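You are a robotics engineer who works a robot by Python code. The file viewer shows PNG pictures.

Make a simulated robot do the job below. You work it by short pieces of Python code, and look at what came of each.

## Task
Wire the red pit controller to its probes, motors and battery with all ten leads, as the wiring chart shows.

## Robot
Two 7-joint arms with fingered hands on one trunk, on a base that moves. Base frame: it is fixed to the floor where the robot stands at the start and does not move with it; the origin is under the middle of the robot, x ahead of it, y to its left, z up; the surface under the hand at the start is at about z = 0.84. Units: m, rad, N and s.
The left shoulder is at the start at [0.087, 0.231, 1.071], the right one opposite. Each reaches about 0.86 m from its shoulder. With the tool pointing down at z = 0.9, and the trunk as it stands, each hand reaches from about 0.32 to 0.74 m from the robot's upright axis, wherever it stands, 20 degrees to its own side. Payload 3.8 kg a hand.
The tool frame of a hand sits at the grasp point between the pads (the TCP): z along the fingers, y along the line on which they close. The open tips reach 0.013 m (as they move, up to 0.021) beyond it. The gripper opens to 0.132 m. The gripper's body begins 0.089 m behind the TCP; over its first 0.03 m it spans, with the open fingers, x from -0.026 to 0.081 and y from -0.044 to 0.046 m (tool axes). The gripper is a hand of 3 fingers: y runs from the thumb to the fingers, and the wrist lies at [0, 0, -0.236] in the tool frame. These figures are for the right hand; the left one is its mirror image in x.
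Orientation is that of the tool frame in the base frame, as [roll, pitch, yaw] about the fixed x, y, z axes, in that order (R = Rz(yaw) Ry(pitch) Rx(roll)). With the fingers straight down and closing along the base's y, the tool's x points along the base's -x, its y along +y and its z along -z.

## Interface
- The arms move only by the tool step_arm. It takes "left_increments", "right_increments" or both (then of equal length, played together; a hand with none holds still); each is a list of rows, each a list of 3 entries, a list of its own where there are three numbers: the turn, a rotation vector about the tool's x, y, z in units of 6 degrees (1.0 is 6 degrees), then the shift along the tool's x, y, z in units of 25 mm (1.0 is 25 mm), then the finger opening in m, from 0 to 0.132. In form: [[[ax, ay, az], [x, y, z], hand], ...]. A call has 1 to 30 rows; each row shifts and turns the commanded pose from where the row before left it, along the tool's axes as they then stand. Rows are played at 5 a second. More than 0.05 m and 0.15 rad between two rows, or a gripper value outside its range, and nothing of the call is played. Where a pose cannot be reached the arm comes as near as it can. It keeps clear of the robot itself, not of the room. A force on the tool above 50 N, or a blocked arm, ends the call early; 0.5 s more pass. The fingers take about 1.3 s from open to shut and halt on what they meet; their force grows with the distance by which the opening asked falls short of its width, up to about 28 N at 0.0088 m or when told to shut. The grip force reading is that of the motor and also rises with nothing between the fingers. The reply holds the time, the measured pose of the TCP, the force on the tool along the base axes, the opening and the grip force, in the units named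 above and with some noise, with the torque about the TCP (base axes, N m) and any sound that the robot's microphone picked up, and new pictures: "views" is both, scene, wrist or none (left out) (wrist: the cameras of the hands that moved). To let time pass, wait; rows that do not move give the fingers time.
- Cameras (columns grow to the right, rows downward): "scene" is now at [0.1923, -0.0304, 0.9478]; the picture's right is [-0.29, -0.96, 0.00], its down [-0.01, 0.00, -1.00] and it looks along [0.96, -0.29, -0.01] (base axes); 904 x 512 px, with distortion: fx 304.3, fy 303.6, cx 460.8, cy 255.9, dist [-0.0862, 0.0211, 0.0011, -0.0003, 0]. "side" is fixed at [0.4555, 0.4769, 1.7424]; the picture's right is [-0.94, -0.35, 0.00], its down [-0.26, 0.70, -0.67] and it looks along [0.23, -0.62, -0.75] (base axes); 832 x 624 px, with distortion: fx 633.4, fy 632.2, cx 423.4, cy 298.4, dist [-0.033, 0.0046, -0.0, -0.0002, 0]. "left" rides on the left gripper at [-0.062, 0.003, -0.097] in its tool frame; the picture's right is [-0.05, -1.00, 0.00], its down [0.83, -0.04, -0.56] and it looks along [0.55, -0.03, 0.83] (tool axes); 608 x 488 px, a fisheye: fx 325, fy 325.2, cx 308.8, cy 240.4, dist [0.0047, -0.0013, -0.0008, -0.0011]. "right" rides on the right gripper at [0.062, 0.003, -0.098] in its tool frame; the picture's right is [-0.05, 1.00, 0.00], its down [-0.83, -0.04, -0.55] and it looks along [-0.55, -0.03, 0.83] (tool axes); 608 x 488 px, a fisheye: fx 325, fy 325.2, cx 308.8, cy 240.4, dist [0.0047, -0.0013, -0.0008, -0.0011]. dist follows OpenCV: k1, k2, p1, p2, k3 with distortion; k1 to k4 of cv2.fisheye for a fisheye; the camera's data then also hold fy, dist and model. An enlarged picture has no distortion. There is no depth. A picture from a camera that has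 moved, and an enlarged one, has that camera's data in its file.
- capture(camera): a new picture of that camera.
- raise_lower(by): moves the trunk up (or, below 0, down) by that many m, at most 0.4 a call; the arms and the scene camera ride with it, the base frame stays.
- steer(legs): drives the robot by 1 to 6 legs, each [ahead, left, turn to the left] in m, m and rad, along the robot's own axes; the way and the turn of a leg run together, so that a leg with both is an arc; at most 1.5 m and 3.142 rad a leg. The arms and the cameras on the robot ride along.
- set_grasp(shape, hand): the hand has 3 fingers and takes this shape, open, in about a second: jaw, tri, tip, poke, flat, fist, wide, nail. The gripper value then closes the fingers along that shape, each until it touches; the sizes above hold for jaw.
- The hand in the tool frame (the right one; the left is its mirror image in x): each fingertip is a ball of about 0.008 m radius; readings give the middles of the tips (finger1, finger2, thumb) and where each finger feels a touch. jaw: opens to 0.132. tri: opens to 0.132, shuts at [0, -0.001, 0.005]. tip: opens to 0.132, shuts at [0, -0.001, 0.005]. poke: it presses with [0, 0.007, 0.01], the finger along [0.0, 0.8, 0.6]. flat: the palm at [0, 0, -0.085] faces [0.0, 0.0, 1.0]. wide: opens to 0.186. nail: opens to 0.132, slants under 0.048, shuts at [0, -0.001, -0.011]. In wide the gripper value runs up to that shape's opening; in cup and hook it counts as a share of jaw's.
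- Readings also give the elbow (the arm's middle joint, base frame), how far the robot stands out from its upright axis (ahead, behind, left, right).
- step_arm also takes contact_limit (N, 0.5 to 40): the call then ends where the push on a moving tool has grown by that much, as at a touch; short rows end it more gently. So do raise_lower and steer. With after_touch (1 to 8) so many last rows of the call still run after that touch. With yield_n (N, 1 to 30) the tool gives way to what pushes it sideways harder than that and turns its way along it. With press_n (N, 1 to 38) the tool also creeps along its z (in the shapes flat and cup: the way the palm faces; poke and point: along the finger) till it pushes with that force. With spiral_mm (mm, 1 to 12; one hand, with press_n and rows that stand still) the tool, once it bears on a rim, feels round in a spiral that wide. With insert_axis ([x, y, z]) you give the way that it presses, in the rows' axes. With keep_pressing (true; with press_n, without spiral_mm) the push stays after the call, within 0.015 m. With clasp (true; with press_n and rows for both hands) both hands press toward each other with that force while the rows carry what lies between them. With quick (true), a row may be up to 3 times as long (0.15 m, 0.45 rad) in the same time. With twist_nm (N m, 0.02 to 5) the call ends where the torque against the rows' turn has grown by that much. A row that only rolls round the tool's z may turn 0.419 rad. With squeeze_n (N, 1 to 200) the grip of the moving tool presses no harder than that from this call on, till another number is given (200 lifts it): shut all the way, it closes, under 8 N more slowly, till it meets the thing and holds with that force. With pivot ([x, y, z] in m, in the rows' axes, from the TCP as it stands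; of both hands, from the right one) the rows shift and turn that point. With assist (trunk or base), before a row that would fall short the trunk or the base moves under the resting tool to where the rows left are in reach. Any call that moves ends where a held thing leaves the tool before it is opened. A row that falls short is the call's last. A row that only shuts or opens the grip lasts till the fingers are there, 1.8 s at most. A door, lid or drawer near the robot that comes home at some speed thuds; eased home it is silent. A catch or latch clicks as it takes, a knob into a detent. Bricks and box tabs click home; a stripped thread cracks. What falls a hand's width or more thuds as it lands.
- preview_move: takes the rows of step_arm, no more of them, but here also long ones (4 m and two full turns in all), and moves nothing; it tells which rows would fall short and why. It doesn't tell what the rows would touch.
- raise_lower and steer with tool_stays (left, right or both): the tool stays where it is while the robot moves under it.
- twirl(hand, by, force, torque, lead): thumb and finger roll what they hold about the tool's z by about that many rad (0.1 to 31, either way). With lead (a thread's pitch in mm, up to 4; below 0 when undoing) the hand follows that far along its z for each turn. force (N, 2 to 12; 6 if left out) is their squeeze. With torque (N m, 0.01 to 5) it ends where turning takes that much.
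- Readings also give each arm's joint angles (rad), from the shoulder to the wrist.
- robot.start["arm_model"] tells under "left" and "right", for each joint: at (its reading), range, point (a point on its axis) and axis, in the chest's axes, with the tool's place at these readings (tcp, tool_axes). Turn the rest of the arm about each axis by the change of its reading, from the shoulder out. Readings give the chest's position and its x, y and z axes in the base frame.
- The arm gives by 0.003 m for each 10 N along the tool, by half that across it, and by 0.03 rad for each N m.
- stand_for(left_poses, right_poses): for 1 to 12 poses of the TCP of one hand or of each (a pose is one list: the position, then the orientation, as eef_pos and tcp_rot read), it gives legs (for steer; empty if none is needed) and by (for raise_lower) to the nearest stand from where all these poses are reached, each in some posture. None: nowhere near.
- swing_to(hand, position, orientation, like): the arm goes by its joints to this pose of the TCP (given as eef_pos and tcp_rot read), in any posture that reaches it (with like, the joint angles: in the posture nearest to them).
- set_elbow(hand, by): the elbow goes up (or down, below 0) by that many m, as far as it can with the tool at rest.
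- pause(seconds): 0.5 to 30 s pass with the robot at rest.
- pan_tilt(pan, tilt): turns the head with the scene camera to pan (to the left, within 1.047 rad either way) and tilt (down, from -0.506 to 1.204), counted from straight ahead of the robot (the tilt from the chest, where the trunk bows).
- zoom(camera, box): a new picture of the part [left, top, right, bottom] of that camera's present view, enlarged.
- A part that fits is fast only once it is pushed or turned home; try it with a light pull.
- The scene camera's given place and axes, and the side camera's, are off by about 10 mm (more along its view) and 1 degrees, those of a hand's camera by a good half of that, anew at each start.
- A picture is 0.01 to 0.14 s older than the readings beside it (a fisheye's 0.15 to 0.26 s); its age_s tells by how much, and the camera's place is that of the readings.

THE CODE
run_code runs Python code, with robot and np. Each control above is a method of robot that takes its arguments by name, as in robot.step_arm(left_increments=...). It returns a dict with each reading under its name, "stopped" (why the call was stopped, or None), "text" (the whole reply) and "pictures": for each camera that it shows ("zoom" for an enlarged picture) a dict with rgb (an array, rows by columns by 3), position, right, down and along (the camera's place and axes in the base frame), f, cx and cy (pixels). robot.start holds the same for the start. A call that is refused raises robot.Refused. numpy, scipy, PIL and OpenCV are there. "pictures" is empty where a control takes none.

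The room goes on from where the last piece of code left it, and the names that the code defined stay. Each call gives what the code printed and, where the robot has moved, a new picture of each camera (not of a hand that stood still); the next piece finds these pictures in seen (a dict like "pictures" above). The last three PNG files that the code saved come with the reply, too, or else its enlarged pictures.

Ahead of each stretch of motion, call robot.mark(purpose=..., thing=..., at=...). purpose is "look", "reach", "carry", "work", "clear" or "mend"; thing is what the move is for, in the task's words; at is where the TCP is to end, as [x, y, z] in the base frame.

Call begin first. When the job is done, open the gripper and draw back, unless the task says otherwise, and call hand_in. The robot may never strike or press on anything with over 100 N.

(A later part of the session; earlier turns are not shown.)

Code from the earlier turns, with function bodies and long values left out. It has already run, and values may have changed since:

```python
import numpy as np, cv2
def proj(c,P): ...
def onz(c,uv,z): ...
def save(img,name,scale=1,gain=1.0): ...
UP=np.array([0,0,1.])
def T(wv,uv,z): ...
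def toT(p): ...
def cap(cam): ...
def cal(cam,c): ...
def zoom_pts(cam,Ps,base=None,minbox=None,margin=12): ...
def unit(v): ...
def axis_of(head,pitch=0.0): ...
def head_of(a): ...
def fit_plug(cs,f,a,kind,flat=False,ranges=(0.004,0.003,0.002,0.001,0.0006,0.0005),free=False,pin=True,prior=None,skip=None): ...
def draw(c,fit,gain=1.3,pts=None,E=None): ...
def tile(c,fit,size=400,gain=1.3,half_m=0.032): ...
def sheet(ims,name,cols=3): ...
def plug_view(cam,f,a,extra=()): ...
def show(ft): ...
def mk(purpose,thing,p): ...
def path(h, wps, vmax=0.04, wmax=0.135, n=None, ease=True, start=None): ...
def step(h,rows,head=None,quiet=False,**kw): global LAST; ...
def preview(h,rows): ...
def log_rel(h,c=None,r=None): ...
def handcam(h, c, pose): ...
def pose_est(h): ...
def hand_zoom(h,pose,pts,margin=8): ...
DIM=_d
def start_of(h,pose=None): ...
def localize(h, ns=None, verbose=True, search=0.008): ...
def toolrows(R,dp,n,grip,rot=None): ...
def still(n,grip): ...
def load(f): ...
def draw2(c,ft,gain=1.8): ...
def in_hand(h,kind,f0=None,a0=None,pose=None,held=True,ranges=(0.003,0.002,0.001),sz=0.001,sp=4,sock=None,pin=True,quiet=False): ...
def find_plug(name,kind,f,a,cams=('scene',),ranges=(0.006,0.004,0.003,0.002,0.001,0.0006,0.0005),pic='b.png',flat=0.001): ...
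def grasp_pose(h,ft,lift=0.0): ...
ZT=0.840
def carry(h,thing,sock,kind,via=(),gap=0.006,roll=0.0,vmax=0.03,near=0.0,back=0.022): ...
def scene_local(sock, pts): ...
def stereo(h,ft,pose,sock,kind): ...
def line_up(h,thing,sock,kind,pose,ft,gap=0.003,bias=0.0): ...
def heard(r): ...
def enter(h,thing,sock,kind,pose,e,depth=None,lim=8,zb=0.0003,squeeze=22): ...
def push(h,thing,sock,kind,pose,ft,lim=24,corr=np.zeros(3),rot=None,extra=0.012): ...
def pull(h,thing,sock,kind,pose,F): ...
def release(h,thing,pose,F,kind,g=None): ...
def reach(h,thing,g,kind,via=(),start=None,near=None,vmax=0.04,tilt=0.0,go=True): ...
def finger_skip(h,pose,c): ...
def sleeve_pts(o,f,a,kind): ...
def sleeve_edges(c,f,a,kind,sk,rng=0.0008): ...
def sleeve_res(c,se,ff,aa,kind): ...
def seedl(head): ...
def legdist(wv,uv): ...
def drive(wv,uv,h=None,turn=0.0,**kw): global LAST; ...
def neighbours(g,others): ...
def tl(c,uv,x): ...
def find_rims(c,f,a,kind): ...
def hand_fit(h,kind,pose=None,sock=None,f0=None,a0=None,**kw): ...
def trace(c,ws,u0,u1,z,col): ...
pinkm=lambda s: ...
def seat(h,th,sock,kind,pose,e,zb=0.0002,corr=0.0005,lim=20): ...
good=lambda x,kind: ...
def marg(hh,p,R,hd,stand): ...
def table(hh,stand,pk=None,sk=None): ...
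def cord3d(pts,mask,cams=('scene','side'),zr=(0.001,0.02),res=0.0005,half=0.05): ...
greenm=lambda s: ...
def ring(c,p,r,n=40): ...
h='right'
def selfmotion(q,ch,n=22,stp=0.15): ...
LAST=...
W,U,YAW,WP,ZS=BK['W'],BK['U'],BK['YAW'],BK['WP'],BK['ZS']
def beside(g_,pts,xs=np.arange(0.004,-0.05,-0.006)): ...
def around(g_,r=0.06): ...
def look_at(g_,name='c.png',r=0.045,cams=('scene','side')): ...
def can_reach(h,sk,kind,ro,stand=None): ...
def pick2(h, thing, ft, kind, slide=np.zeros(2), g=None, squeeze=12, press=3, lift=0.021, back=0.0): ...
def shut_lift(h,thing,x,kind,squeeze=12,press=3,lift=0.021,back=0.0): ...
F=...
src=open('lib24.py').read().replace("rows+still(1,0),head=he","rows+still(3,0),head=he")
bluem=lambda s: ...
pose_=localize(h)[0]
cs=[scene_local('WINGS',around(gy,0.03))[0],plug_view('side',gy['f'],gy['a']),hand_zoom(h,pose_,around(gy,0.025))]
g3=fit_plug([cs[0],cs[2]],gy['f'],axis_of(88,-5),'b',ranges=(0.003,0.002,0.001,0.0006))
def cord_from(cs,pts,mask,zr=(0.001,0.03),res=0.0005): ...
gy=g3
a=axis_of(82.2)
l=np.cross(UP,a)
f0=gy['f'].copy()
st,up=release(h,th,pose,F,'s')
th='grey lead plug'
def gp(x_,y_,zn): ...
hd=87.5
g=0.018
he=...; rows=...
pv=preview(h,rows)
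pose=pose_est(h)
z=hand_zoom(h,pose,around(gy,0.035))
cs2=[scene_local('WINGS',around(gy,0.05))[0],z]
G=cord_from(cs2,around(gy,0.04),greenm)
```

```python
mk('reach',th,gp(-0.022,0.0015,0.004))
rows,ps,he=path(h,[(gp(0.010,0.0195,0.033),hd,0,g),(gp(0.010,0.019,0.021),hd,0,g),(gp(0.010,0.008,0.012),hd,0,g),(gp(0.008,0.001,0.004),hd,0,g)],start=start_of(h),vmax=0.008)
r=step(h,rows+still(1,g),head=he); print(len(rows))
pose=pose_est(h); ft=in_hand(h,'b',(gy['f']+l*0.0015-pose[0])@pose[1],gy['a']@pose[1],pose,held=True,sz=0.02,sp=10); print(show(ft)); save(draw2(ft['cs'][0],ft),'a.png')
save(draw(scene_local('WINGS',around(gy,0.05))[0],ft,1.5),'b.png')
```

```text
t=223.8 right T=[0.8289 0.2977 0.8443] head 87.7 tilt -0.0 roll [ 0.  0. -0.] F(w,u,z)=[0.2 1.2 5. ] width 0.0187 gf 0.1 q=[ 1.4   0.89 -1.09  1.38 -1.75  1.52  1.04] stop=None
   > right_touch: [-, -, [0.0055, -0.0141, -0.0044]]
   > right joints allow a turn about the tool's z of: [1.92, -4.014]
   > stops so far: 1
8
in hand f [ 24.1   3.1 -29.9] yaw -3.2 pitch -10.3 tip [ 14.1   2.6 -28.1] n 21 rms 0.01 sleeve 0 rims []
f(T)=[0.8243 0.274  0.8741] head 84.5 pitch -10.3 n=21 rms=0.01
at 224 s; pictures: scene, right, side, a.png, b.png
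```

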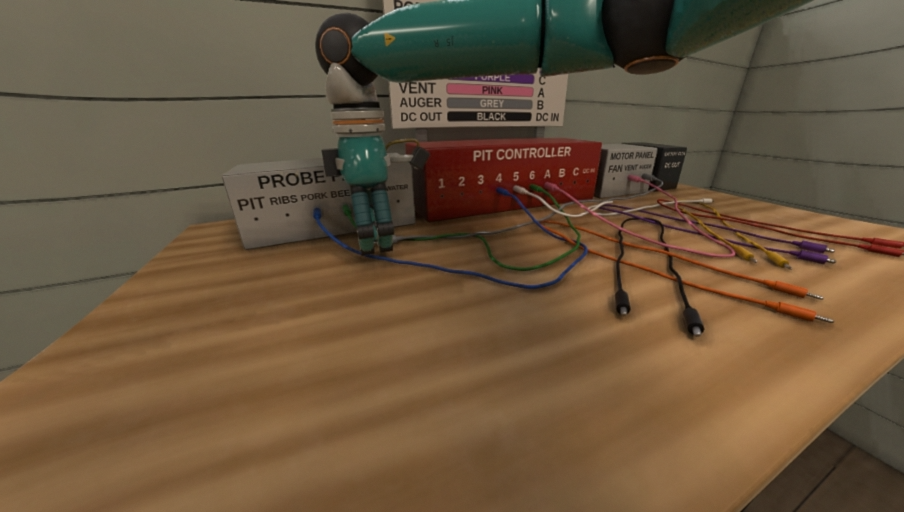

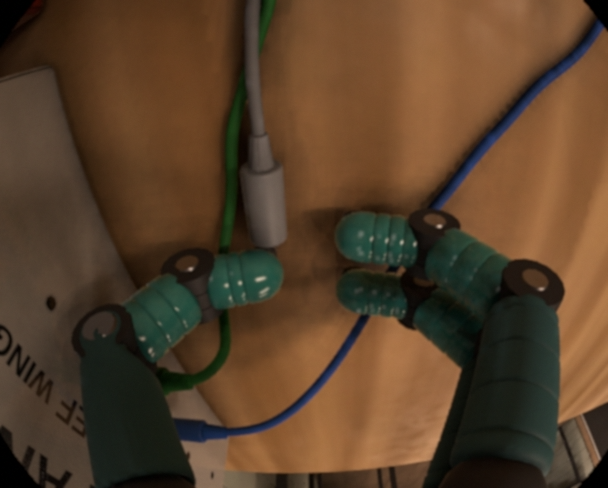

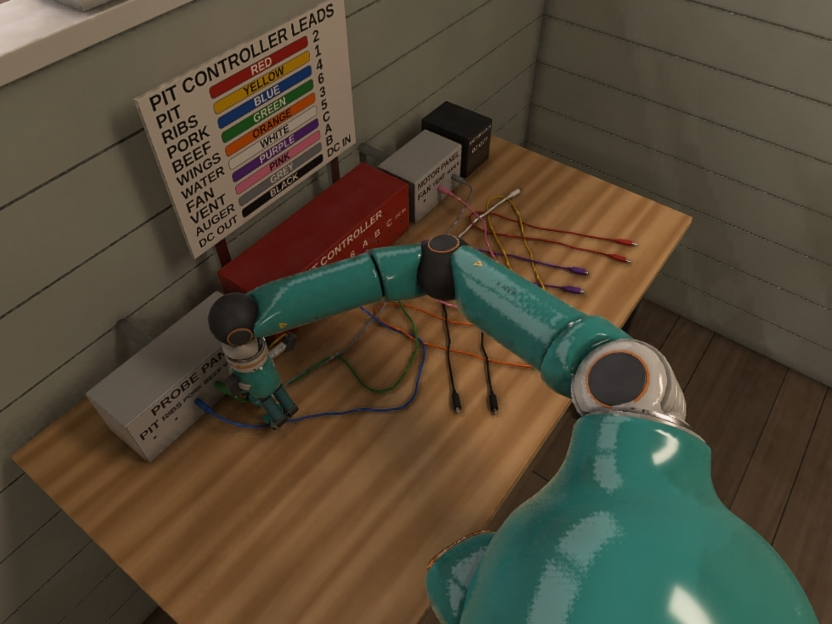

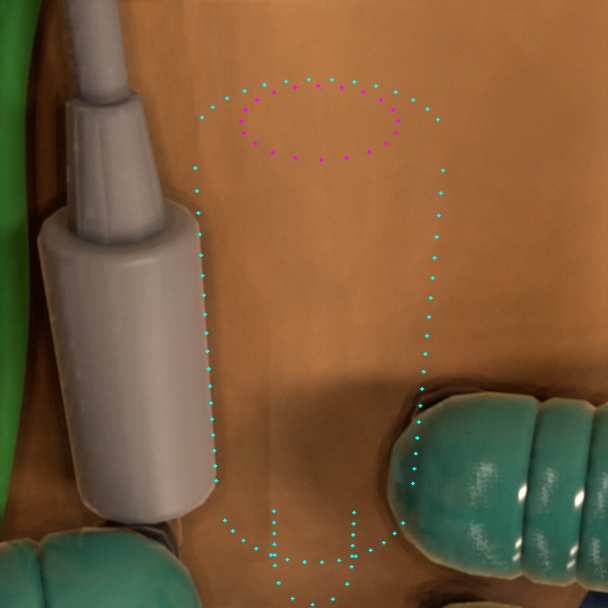

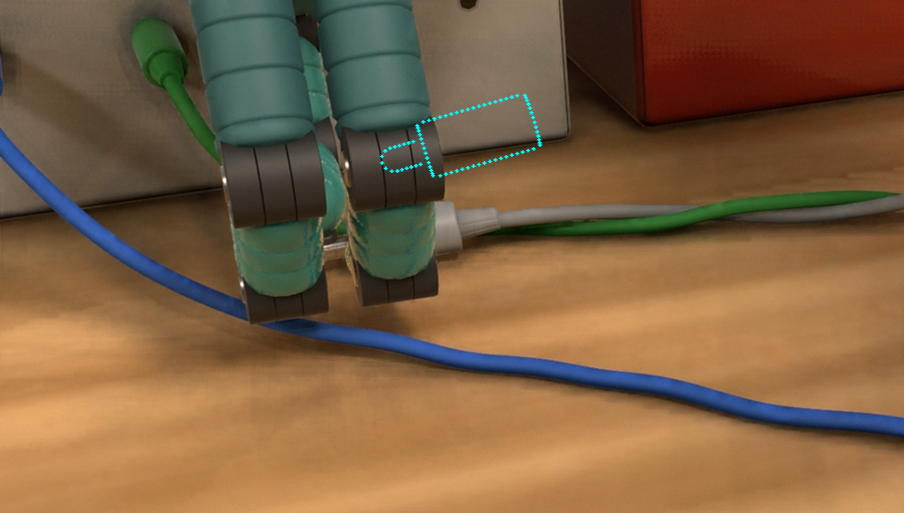

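```python
pose=pose_est(h)
ft=in_hand(h,'b',np.array([0.006,-0.013,-0.003]),unit([-1,0.02,0.03]),pose,held=False,ranges=(0.004,0.003,0.002,0.001),pin=False); print(show(ft))
c2=scene_local('WINGS',around(ft,0.04))[0]
z=hand_zoom(h,pose,around(ft,0.03)); sheet([draw(z,ft,1.6),draw(c2,ft,1.5)],'a.png')
for uv in [(225,250),(232,180),(232,130),(225,320),(222,350)]:
    c=handcam(h,cap(h),pose); print(uv,np.round((onz(c,uv,ZT+0.005)[0]-pose[0])@pose[1]*1e3,1))
```

```text
in hand f [  8.1 -12.9  -3.3] yaw -2.6 pitch -4.0 tip [ -2.  -13.3  -2.6] n 46 rms 0.02 sleeve 10 rims [(26.0, -0.347), (36.15, -0.052)]
f(T)=[0.8409 0.2893 0.8475] head 85.2 pitch -4.0 n=46 rms=0.02
(225, 250) [  1.6 -30.   -0.8]
(232, 180) [ 28.5 -22.4  -0.8]
(232, 130) [ 44.8 -19.8  -0.8]
(225, 320) [-36.  -38.6  -0.8]
(222, 350) [-58.3 -45.7  -0.8]
at 224 s; pictures: a.png
```

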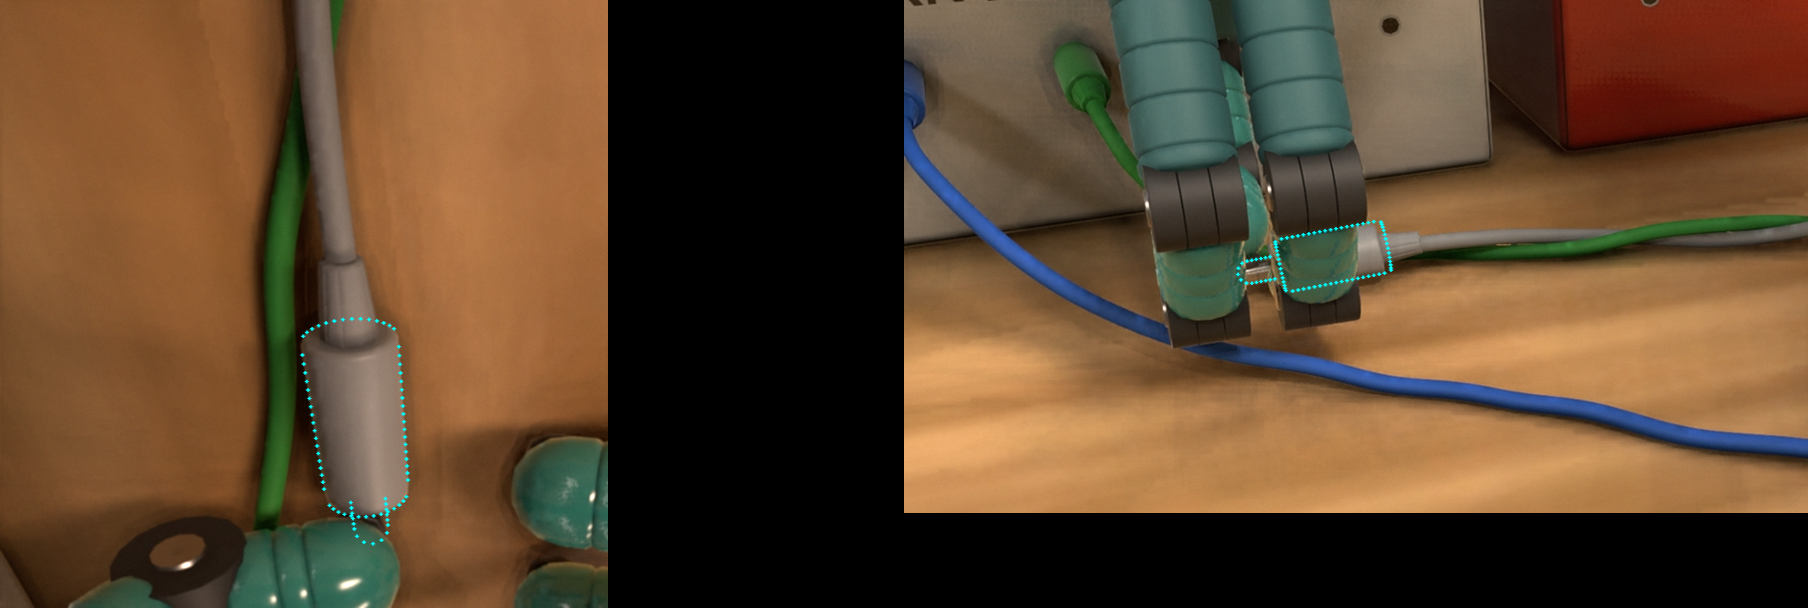

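```python
R=pose[1]; ly=R[:,1]; mk('reach',th,pose[0]+ly*0.002-UP*0.004)
rows=toolrows(R,UP*0.005-ly*0.001,1,g)+toolrows(R,-ly*0.0055,1,g)+toolrows(R,-UP*0.0065,1,g)+toolrows(R,ly*0.013,3,g)+toolrows(R,-ly*0.0055,1,g)+still(2,g)
r=step(h,rows); pose=pose_est(h)
ft=hand_fit(h,'b',pose,f0=np.array([0.008,-0.008,-0.007]),a0=unit([-1,0.08,0.03]),held=False,pin=False); print(show(ft))
z=hand_zoom(h,pose,around(ft,0.03)); sheet([draw(z,ft,1.6),draw(scene_local('WINGS',around(ft,0.04))[0],ft,1.5)],'a.png')
```

```text
t=225.9 right T=[0.827  0.2983 0.8443] head 87.8 tilt -0.0 roll [ 0.3 -0.  -0. ] F(w,u,z)=[-2.   1.1  7.3] width 0.0187 gf 0.1 q=[ 1.4   0.89 -1.09  1.4  -1.75  1.52  1.05] stop=None
   > left_mean force: [-0.19, -0.03, -0.15]
   > right_mean force: [0.23, 1.34, 7.54]
   > right_touch: [-, -, [0.0058, -0.0143, -0.0047]]
   > right joints allow a turn about the tool's z of: [1.92, -4.014]
   > stops so far: 1
in hand f [  6.3 -13.8  -3.9] yaw -7.1 pitch -1.6 n 35 rms 0.06
f(T)=[0.8401 0.2917 0.8485] head 80.7 pitch -1.5 n=35 rms=0.06
at 226 s; pictures: scene, side, a.png
```

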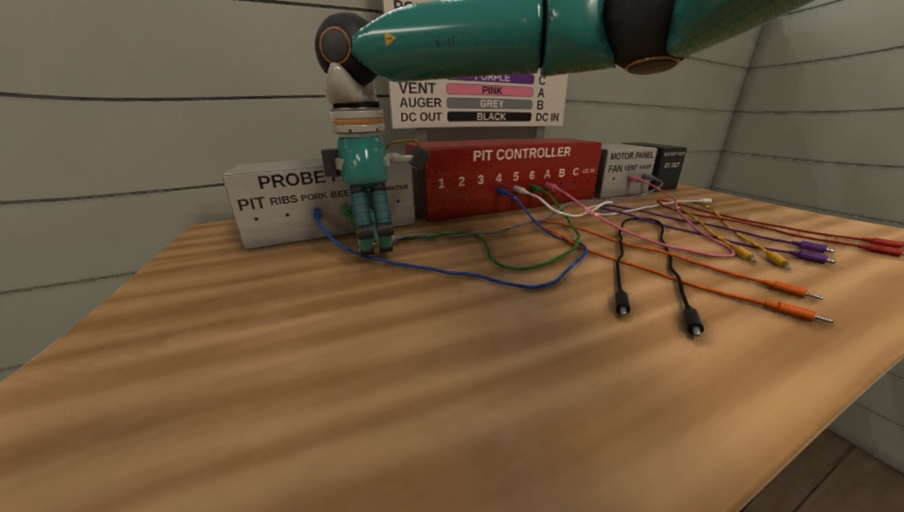

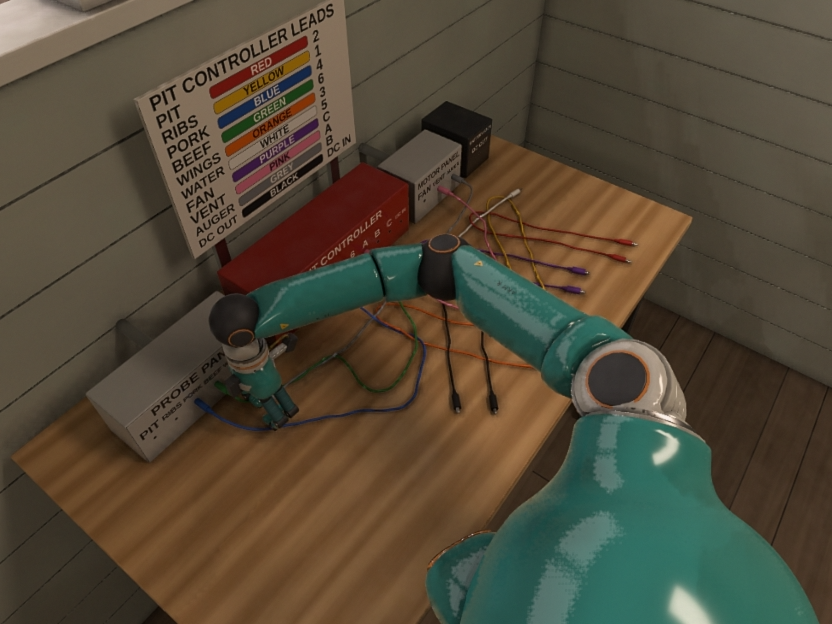

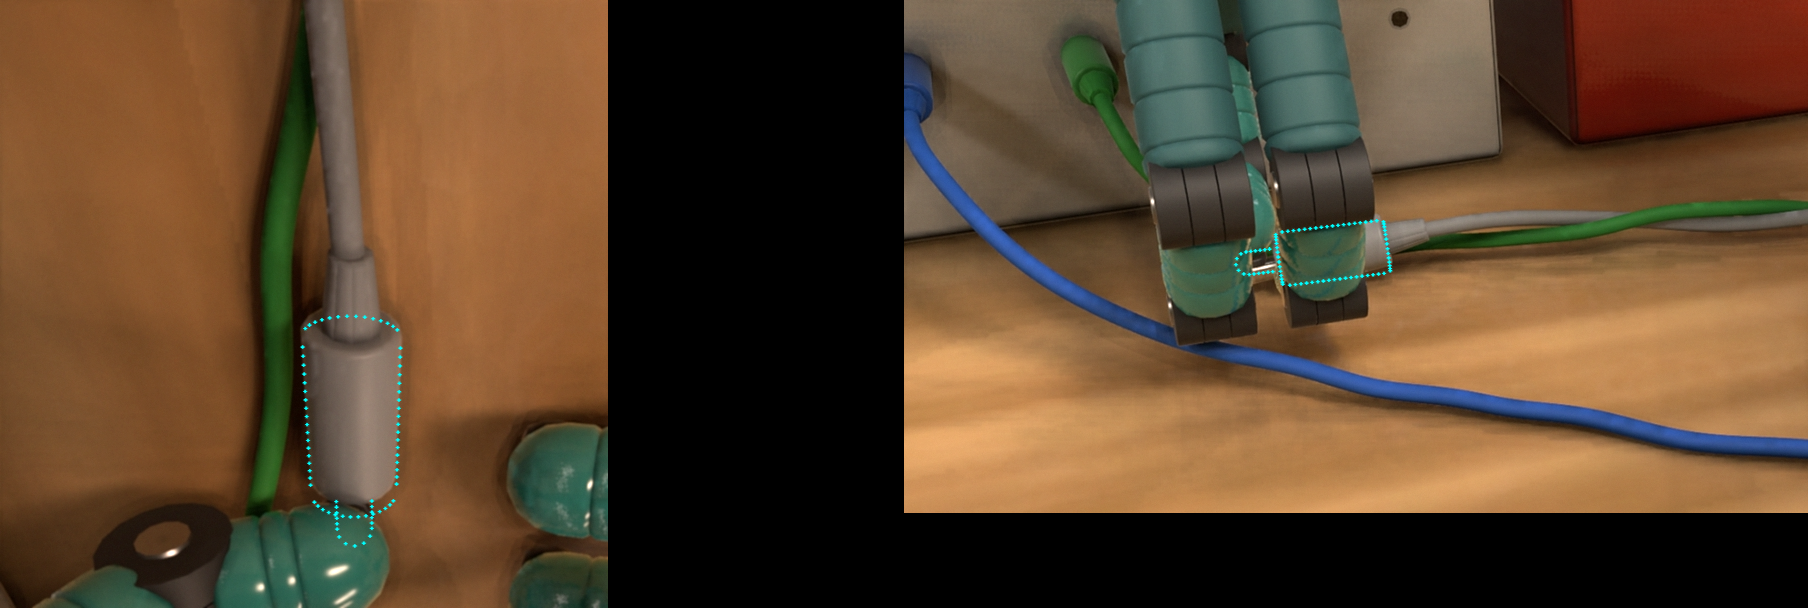

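```python
R=pose[1]; mk('mend',th,pose[0]-ly*0.007+UP*0.005)
rows=toolrows(R,UP*0.0105,1,g)+toolrows(R,-ly*0.0075,2,g)+still(2,g)
r=step(h,rows); pose=pose_est(h)
ft=hand_fit(h,'b',pose,f0=np.array([0.008,-0.007,0.003]),a0=unit([-1,-0.08,0.08]),held=False); print(show(ft))
z=hand_zoom(h,pose,around(ft,0.03)); sheet([draw(z,ft,1.6),draw(scene_local('WINGS',around(ft,0.04))[0],ft,1.5)],'a.png')
```

```text
t=227.0 right T=[0.8334 0.2971 0.8513] head 87.6 tilt 0.0 roll [-0.1  0.   0. ] F(w,u,z)=[ 0.3  0.1 -0.7] width 0.0178 gf 0.1 q=[ 1.42  0.89 -1.09  1.36 -1.74  1.53  1.03] stop=None
   > left_mean force: [0.5, 0.44, 0.18]
   > right_mean force: [-0.83, 0.3, 0.08]
   > right joints allow a turn about the tool's z of: [1.92, -4.014]
   > stops so far: 1
in hand f [11.5 -3.8  5.1] yaw -7.4 pitch -0.0 n 18 rms 0.01
f(T)=[0.8366 0.2859 0.8464] head 80.2 pitch 0.0 n=18 rms=0.01
at 227 s; pictures: scene, right, side, a.png
```

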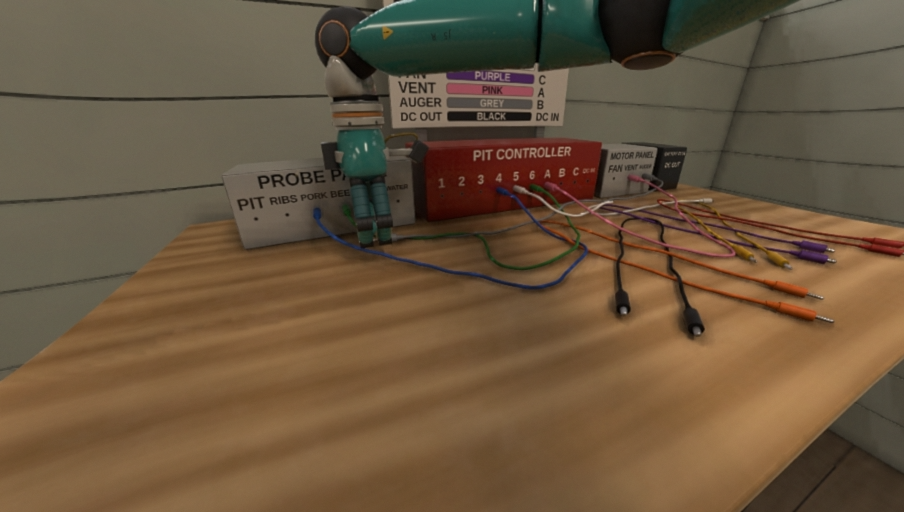

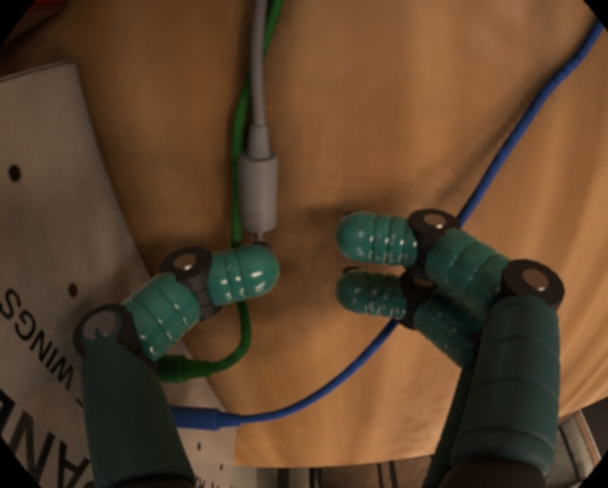

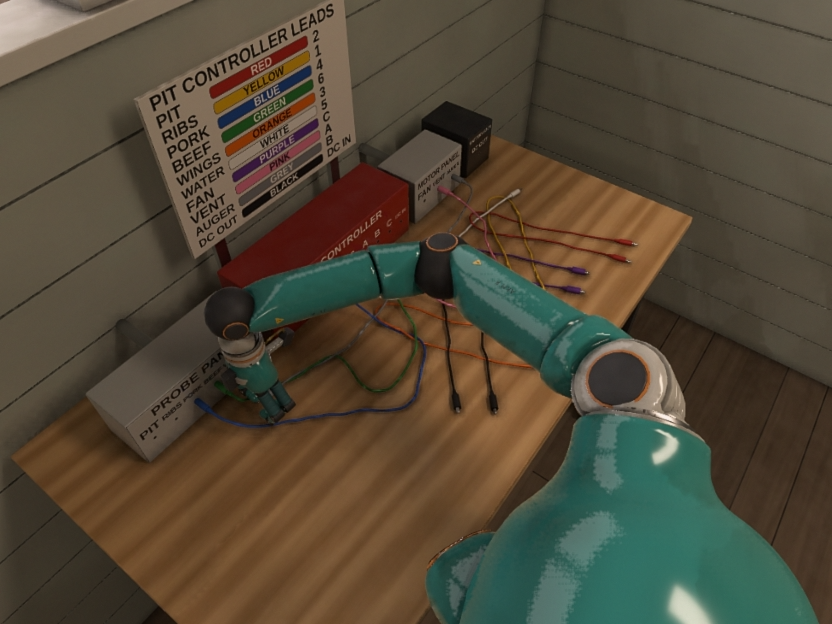

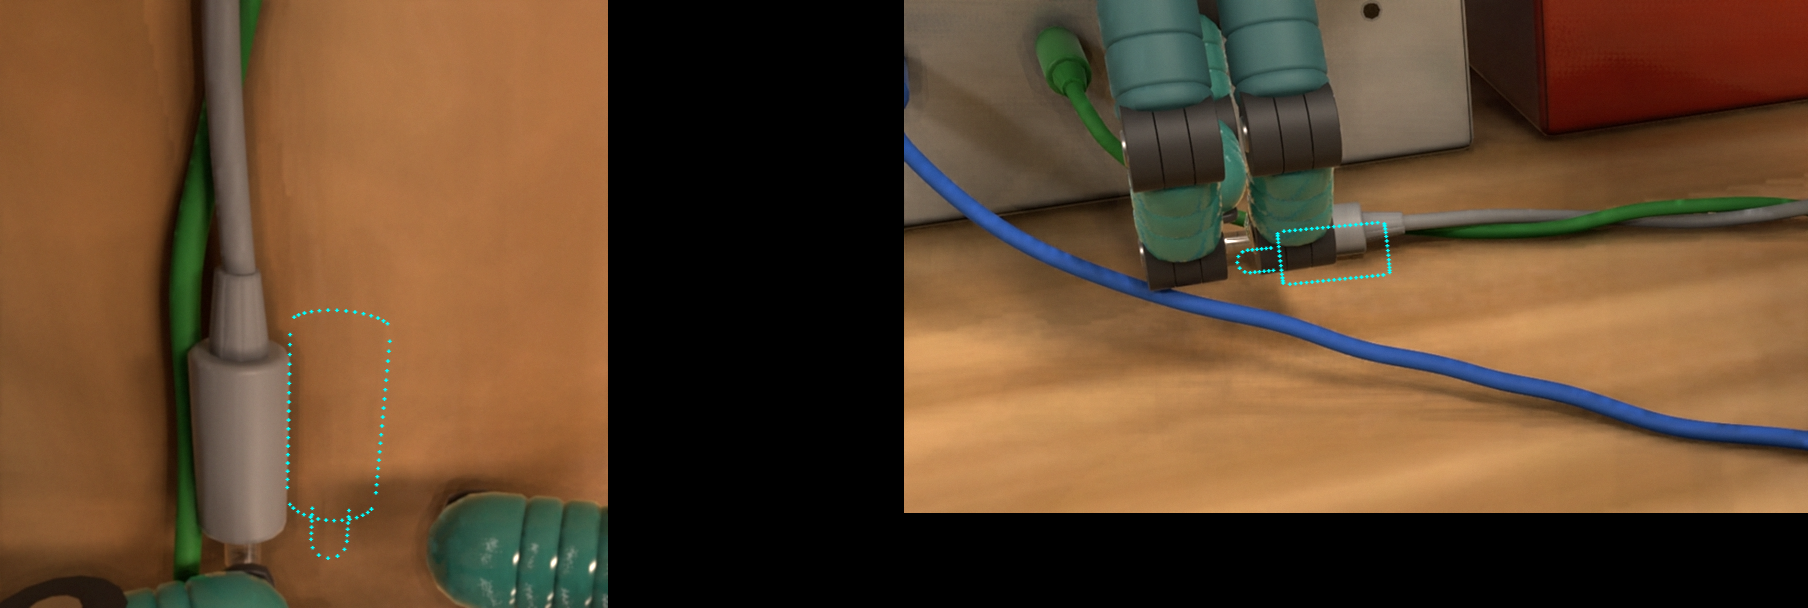

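```python
R=pose[1]; mk('mend',th,pose[0]+ly*0.02)
r=step(h,toolrows(R,ly*0.02+UP*0.001,3,g)+still(2,g)); pose=pose_est(h)
def wide_fit(h,kind,pose,f0,a0,ys=(0,0.004,-0.004,0.008,-0.008),xs=(0,0.003,-0.003),cam2=None):
    f,a=pose[0]+pose[1]@f0,pose[1]@a0; pic=hand_zoom(h,pose,[f+a*0.02,f-a*0.045,f+pose[1][:,1]*0.018,f-pose[1][:,1]*0.018],margin=4); best=None; sk=finger_skip(h,pose,pic)
    for dy in ys:
        for dx in xs:
            try: x=fit_plug([pic],f+pose[1]@np.array([dx,dy,0]),a,kind,ranges=(0.003,0.002,0.001,0.0006),skip=sk,prior=lambda ff,aa:[(ff[2]-ZT-DIM[kind]['rb'])/0.0007,np.degrees(aa[2]-a[2])/5])
            except Exception: continue
            sc=sum(e[3] for e in x['E'][0])*np.exp(-x['rms']/0.2)
            if best is None or sc>best[0]: best=(sc,x)
    x=best[1]; x['ft']=(x['f']-pose[0])@pose[1]; x['at']=x['a']@pose[1]; x['cs']=[pic]; x['sk']=sk; print('in hand',np.round(x['ft']*1e3,1),np.round(x['at'],3),show(x)); return x
ft=wide_fit(h,'b',pose,np.array([0.008,-0.018,0.004]),unit([-1,-0.05,0.1]))
z=hand_zoom(h,pose,around(ft,0.03)); sheet([draw(z,ft,1.6),draw(scene_local('WINGS',around(ft,0.04))[0],ft,1.5)],'a.png')
```

```text
t=228.4 right T=[0.8138 0.298  0.8523] head 87.6 tilt -0.1 roll [-0.1 -0.  -0. ] F(w,u,z)=[0.1 0.1 0.6] width 0.0179 gf 0.1 q=[ 1.4   0.92 -1.09  1.47 -1.74  1.54  1.1 ] stop=None
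   > left_mean force: [-0.07, 0.24, -0.24]
   > right_mean force: [0.36, -0.08, 0.15]
   > right joints allow a turn about the tool's z of: [1.92, -4.014]
   > stops so far: 1
in hand [  9.5 -19.9   5.2] [-0.999  0.036  0.024] f(T)=[0.833  0.2878 0.8469] head 89.7 pitch -1.5 n=57 rms=0.02
at 229 s; pictures: scene, right, side, a.png
```

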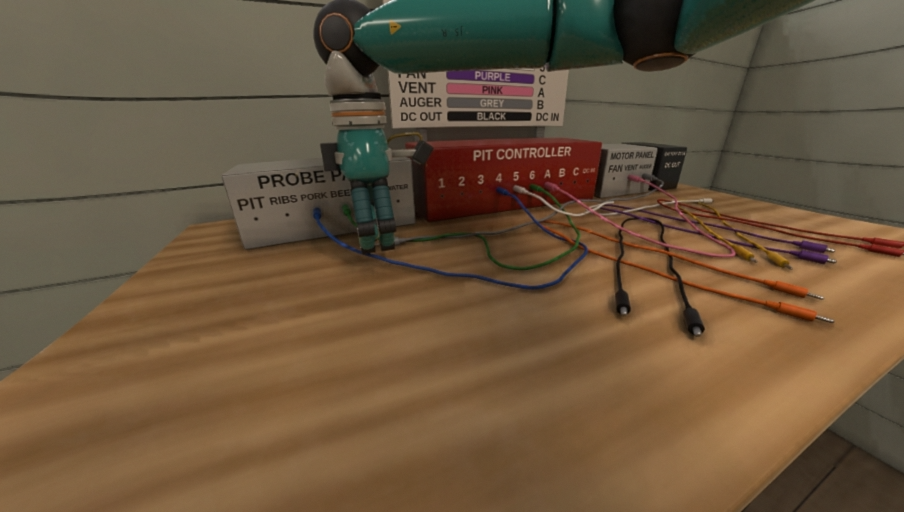

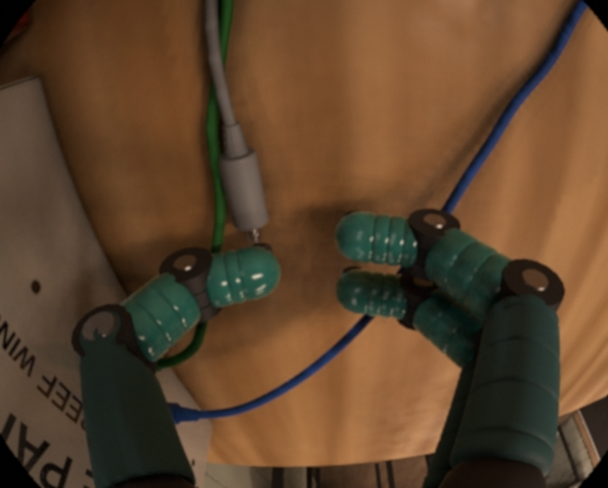

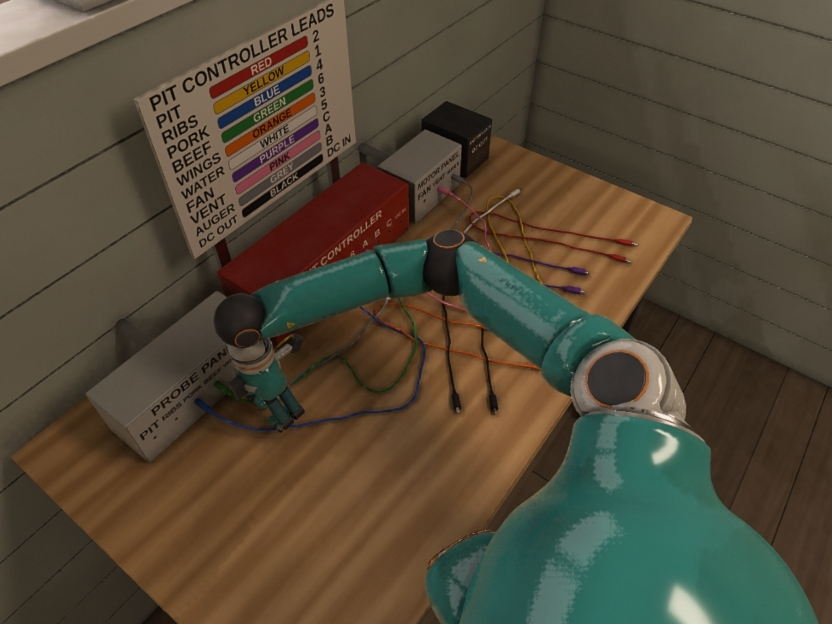

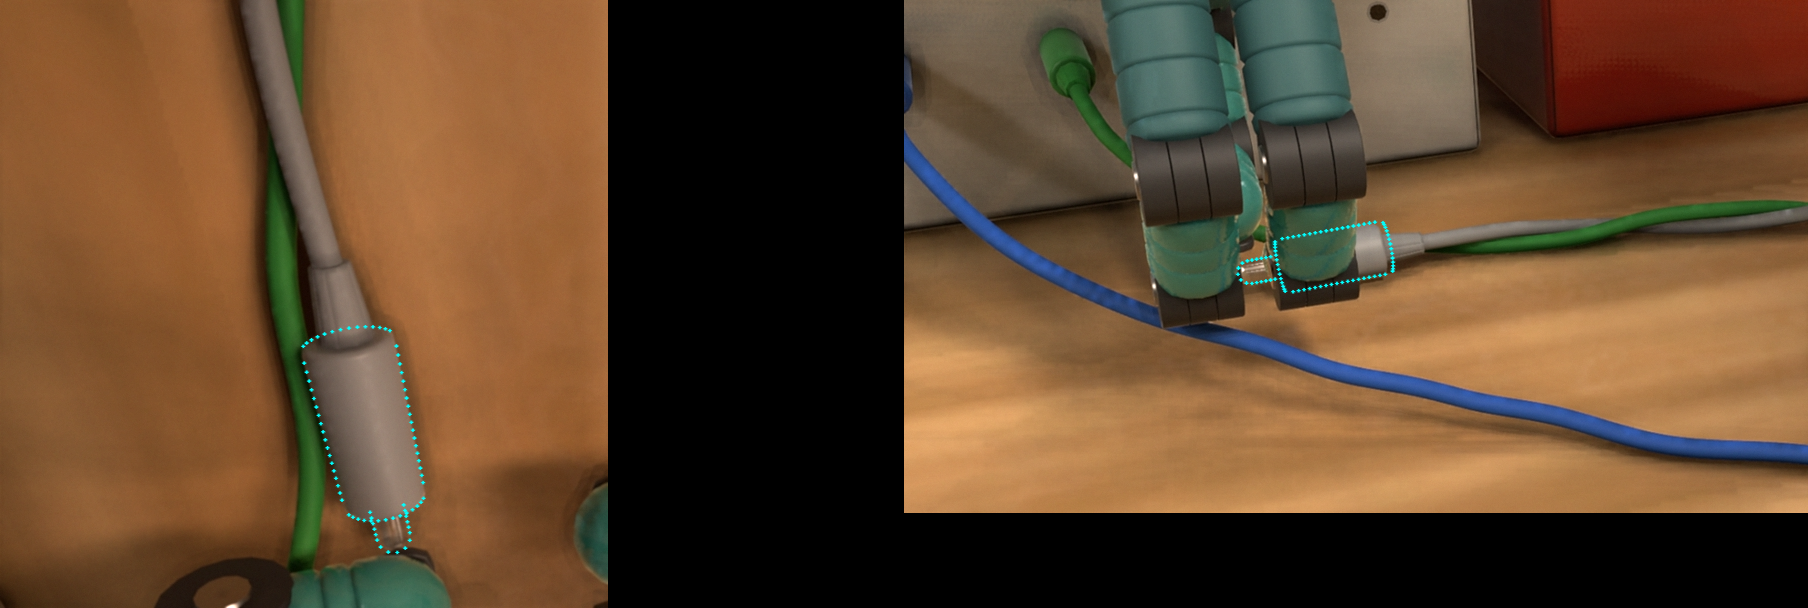

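```python
R=pose[1]; lx=R[:,0]; mk('mend',th,pose[0]+lx*0.019-ly*0.02-UP*0.015)
r=step(h,toolrows(R,lx*0.018-ly*0.0045+UP*0.0005,3,g),quiet=True)
r=step(h,still(1,g)+toolrows(R,-ly*0.0165,6,g)+still(3,g),press_n=2); pose=pose_est(h)
ft=wide_fit(h,'b',pose,np.array([-0.009,-0.007,-0.009]),unit([-1,0.0,0.03]))
z=hand_zoom(h,pose,around(ft,0.03)); sheet([draw(z,ft,1.6),draw(scene_local('WINGS',around(ft,0.04))[0],ft,1.5)],'a.png')
```

```text
t=232.2 right T=[0.8339 0.2793 0.8448] head 87.6 tilt -0.1 roll [-0.1 -0.  -0. ] F(w,u,z)=[-0.2  0.1 -0.5] width 0.0179 gf 0.0 q=[ 1.39  0.92 -1.09  1.38 -1.74  1.52  1.01] stop=None
   > left_mean force: [-0.16, -0.35, -0.2]
   > right_mean force: [-0.15, -0.04, 0.1]
   > right joints allow a turn about the tool's z of: [1.92, -4.014]
   > stops so far: 1
in hand [-8.   1.  -1.8] [-0.998  0.036  0.045] f(T)=[0.833  0.2873 0.8467] head 89.7 pitch -2.6 n=57 rms=0.04
at 232 s; pictures: scene, right, side, a.png
```

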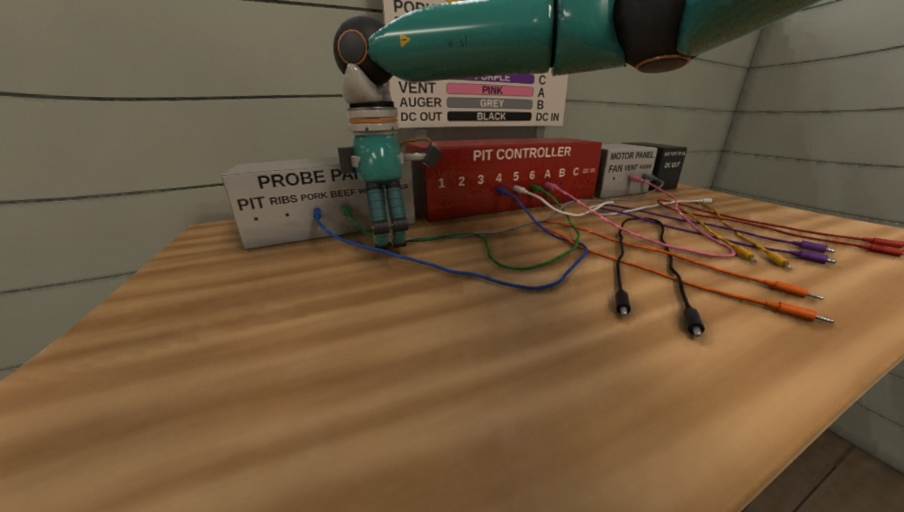

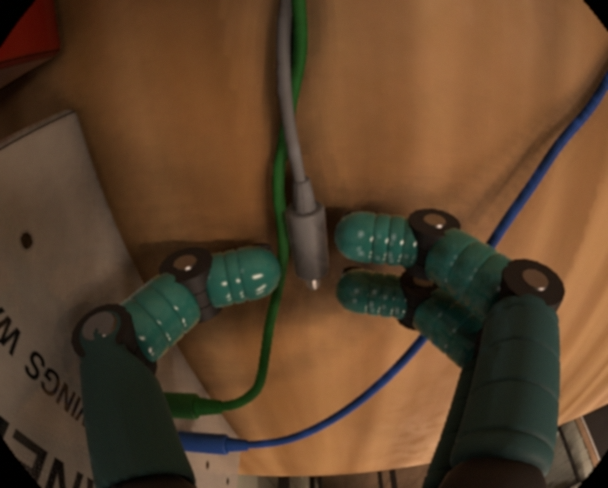

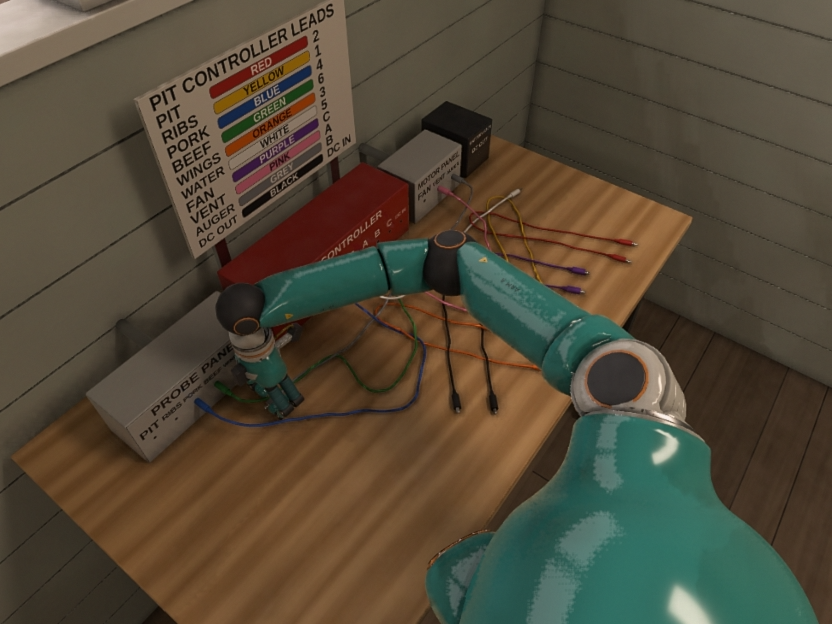

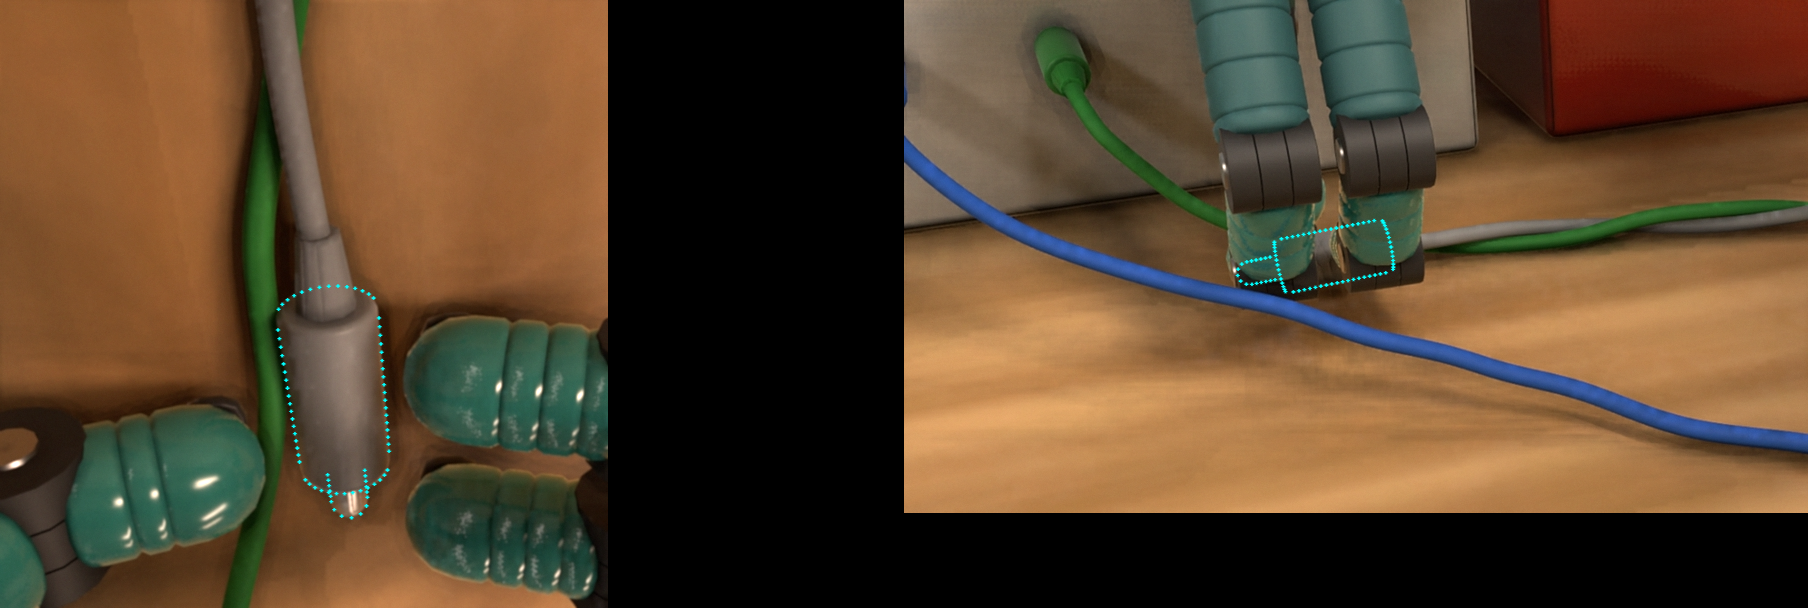

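```python
z=hand_zoom(h,pose,around(ft,0.03)); m=greenm(z['rgb'].astype(float).reshape(-1,3)).reshape(608,608)
a=axis_of(head_of(ft['a'])[0]); l=np.cross(UP,a)
for row in range(200,608,30):
    xs=np.where(m[row,190:300])[0]+190
    if len(xs)>3:
        for zz in (0.009,):
            q_=onz(z,[(xs.min(),row),(xs.max(),row)],ZT+zz); print(row,'x %.1f  y %.1f..%.1f'%((q_[0]-ft['f'])@a*1e3,(q_[0]-ft['f'])@l*1e3,(q_[1]-ft['f'])@l*1e3))
tp=np.array(LAST[h+'_fingertips']); P_=pose[0]+tp@pose[1].T; print([(round((q_-ft['f'])@a*1e3,1),round((q_-ft['f'])@l*1e3,1),round((q_[2]-ZT)*1e3,1)) for q_ in P_])
s=cal('side',zoom_pts('side',around(ft,0.03))); save(draw(s,ft,1.7),'b.png')
z2=hand_zoom(h,pose,[P_[2],ft['f']]); save(draw(z2,ft,1.8),'a.png')
```

```text
200 x -41.3  y -7.7..-4.2
230 x -37.7  y -8.6..-5.0
260 x -33.9  y -9.0..-5.6
290 x -29.9  y -9.4..-5.8
320 x -25.7  y -9.6..-6.5
350 x -21.3  y -9.7..-6.4
380 x -16.7  y -9.9..-6.4
410 x -11.9  y -10.5..-7.0
440 x -7.7  y -20.2..-8.0
470 x -1.5  y -11.5..-9.2
500 x 3.9  y -14.6..-10.8
530 x 9.4  y -19.1..-12.7
560 x 15.8  y -18.5..-14.7
590 x 22.3  y -20.7..-16.9
[(np.float64(-19.3), np.float64(16.9), np.float64(16.1)), (np.float64(4.4), np.float64(15.9), np.float64(16.2)), (np.float64(-8.6), np.float64(-18.6), np.float64(16.5))]
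at 232 s; pictures: b.png, a.png
```

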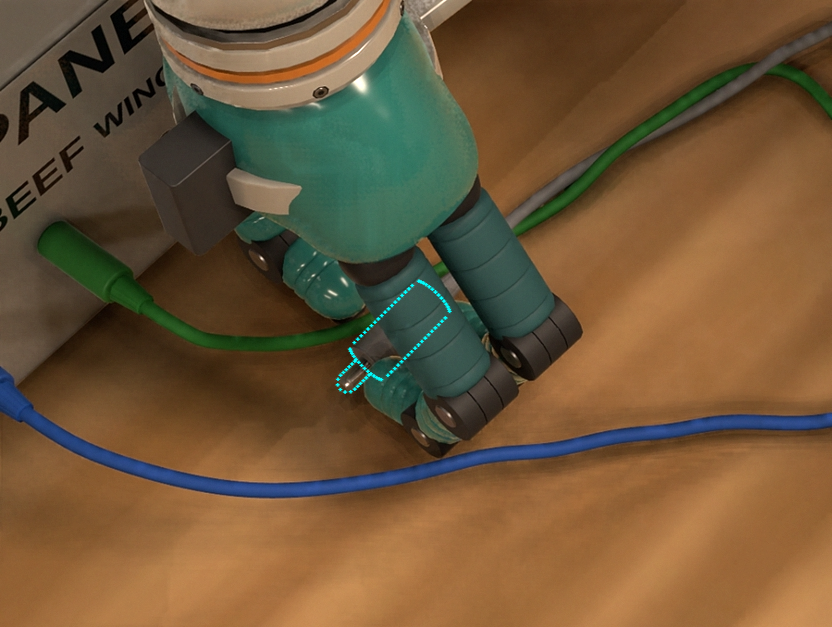

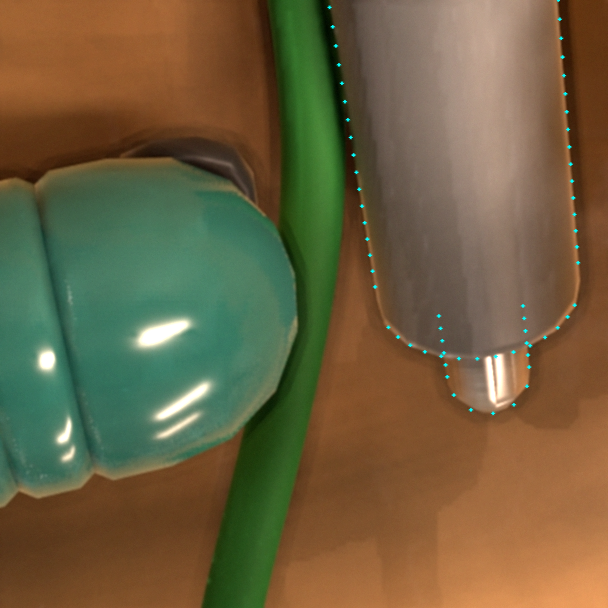

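```python
R=pose[1]; mk('mend',th,pose[0]-a*0.0125+l*0.033-UP*0.001)
rows=toolrows(R,UP*0.0075,1,g)+toolrows(R,-a*0.0125+l*0.006,2,g)+toolrows(R,-UP*0.009,2,g)+toolrows(R,l*0.028,5,g)+still(2,g)
r=step(h,rows); pose=pose_est(h)
ft=wide_fit(h,'b',pose,np.array([-0.021,-0.004,-0.003]),unit([-1,0.2,0.03]))
z=hand_zoom(h,pose,around(ft,0.03)); sheet([draw(z,ft,1.6),draw(scene_local('WINGS',around(ft,0.04))[0],ft,1.5)],'a.png')
```

```text
t=234.7 right T=[0.7993 0.2657 0.8431] head 87.6 tilt -0.1 roll [-0.1 -0.  -0. ] F(w,u,z)=[0.1 0.3 0.3] width 0.0178 gf 0.0 q=[ 1.34  1.02 -1.07  1.57 -1.74  1.51  1.1 ] stop=None
   > left_mean force: [-0.21, -0.03, 0.06]
   > right_mean force: [-0.01, -0.22, 0.08]
   > right joints allow a turn about the tool's z of: [1.92, -4.014]
   > stops so far: 1
in hand [-25.3   1.5  -4.3] [-0.966  0.256  0.046] f(T)=[0.7987 0.2909 0.8469] head 102.4 pitch -2.7 n=51 rms=0.02
at 235 s; pictures: scene, right, side, a.png
```

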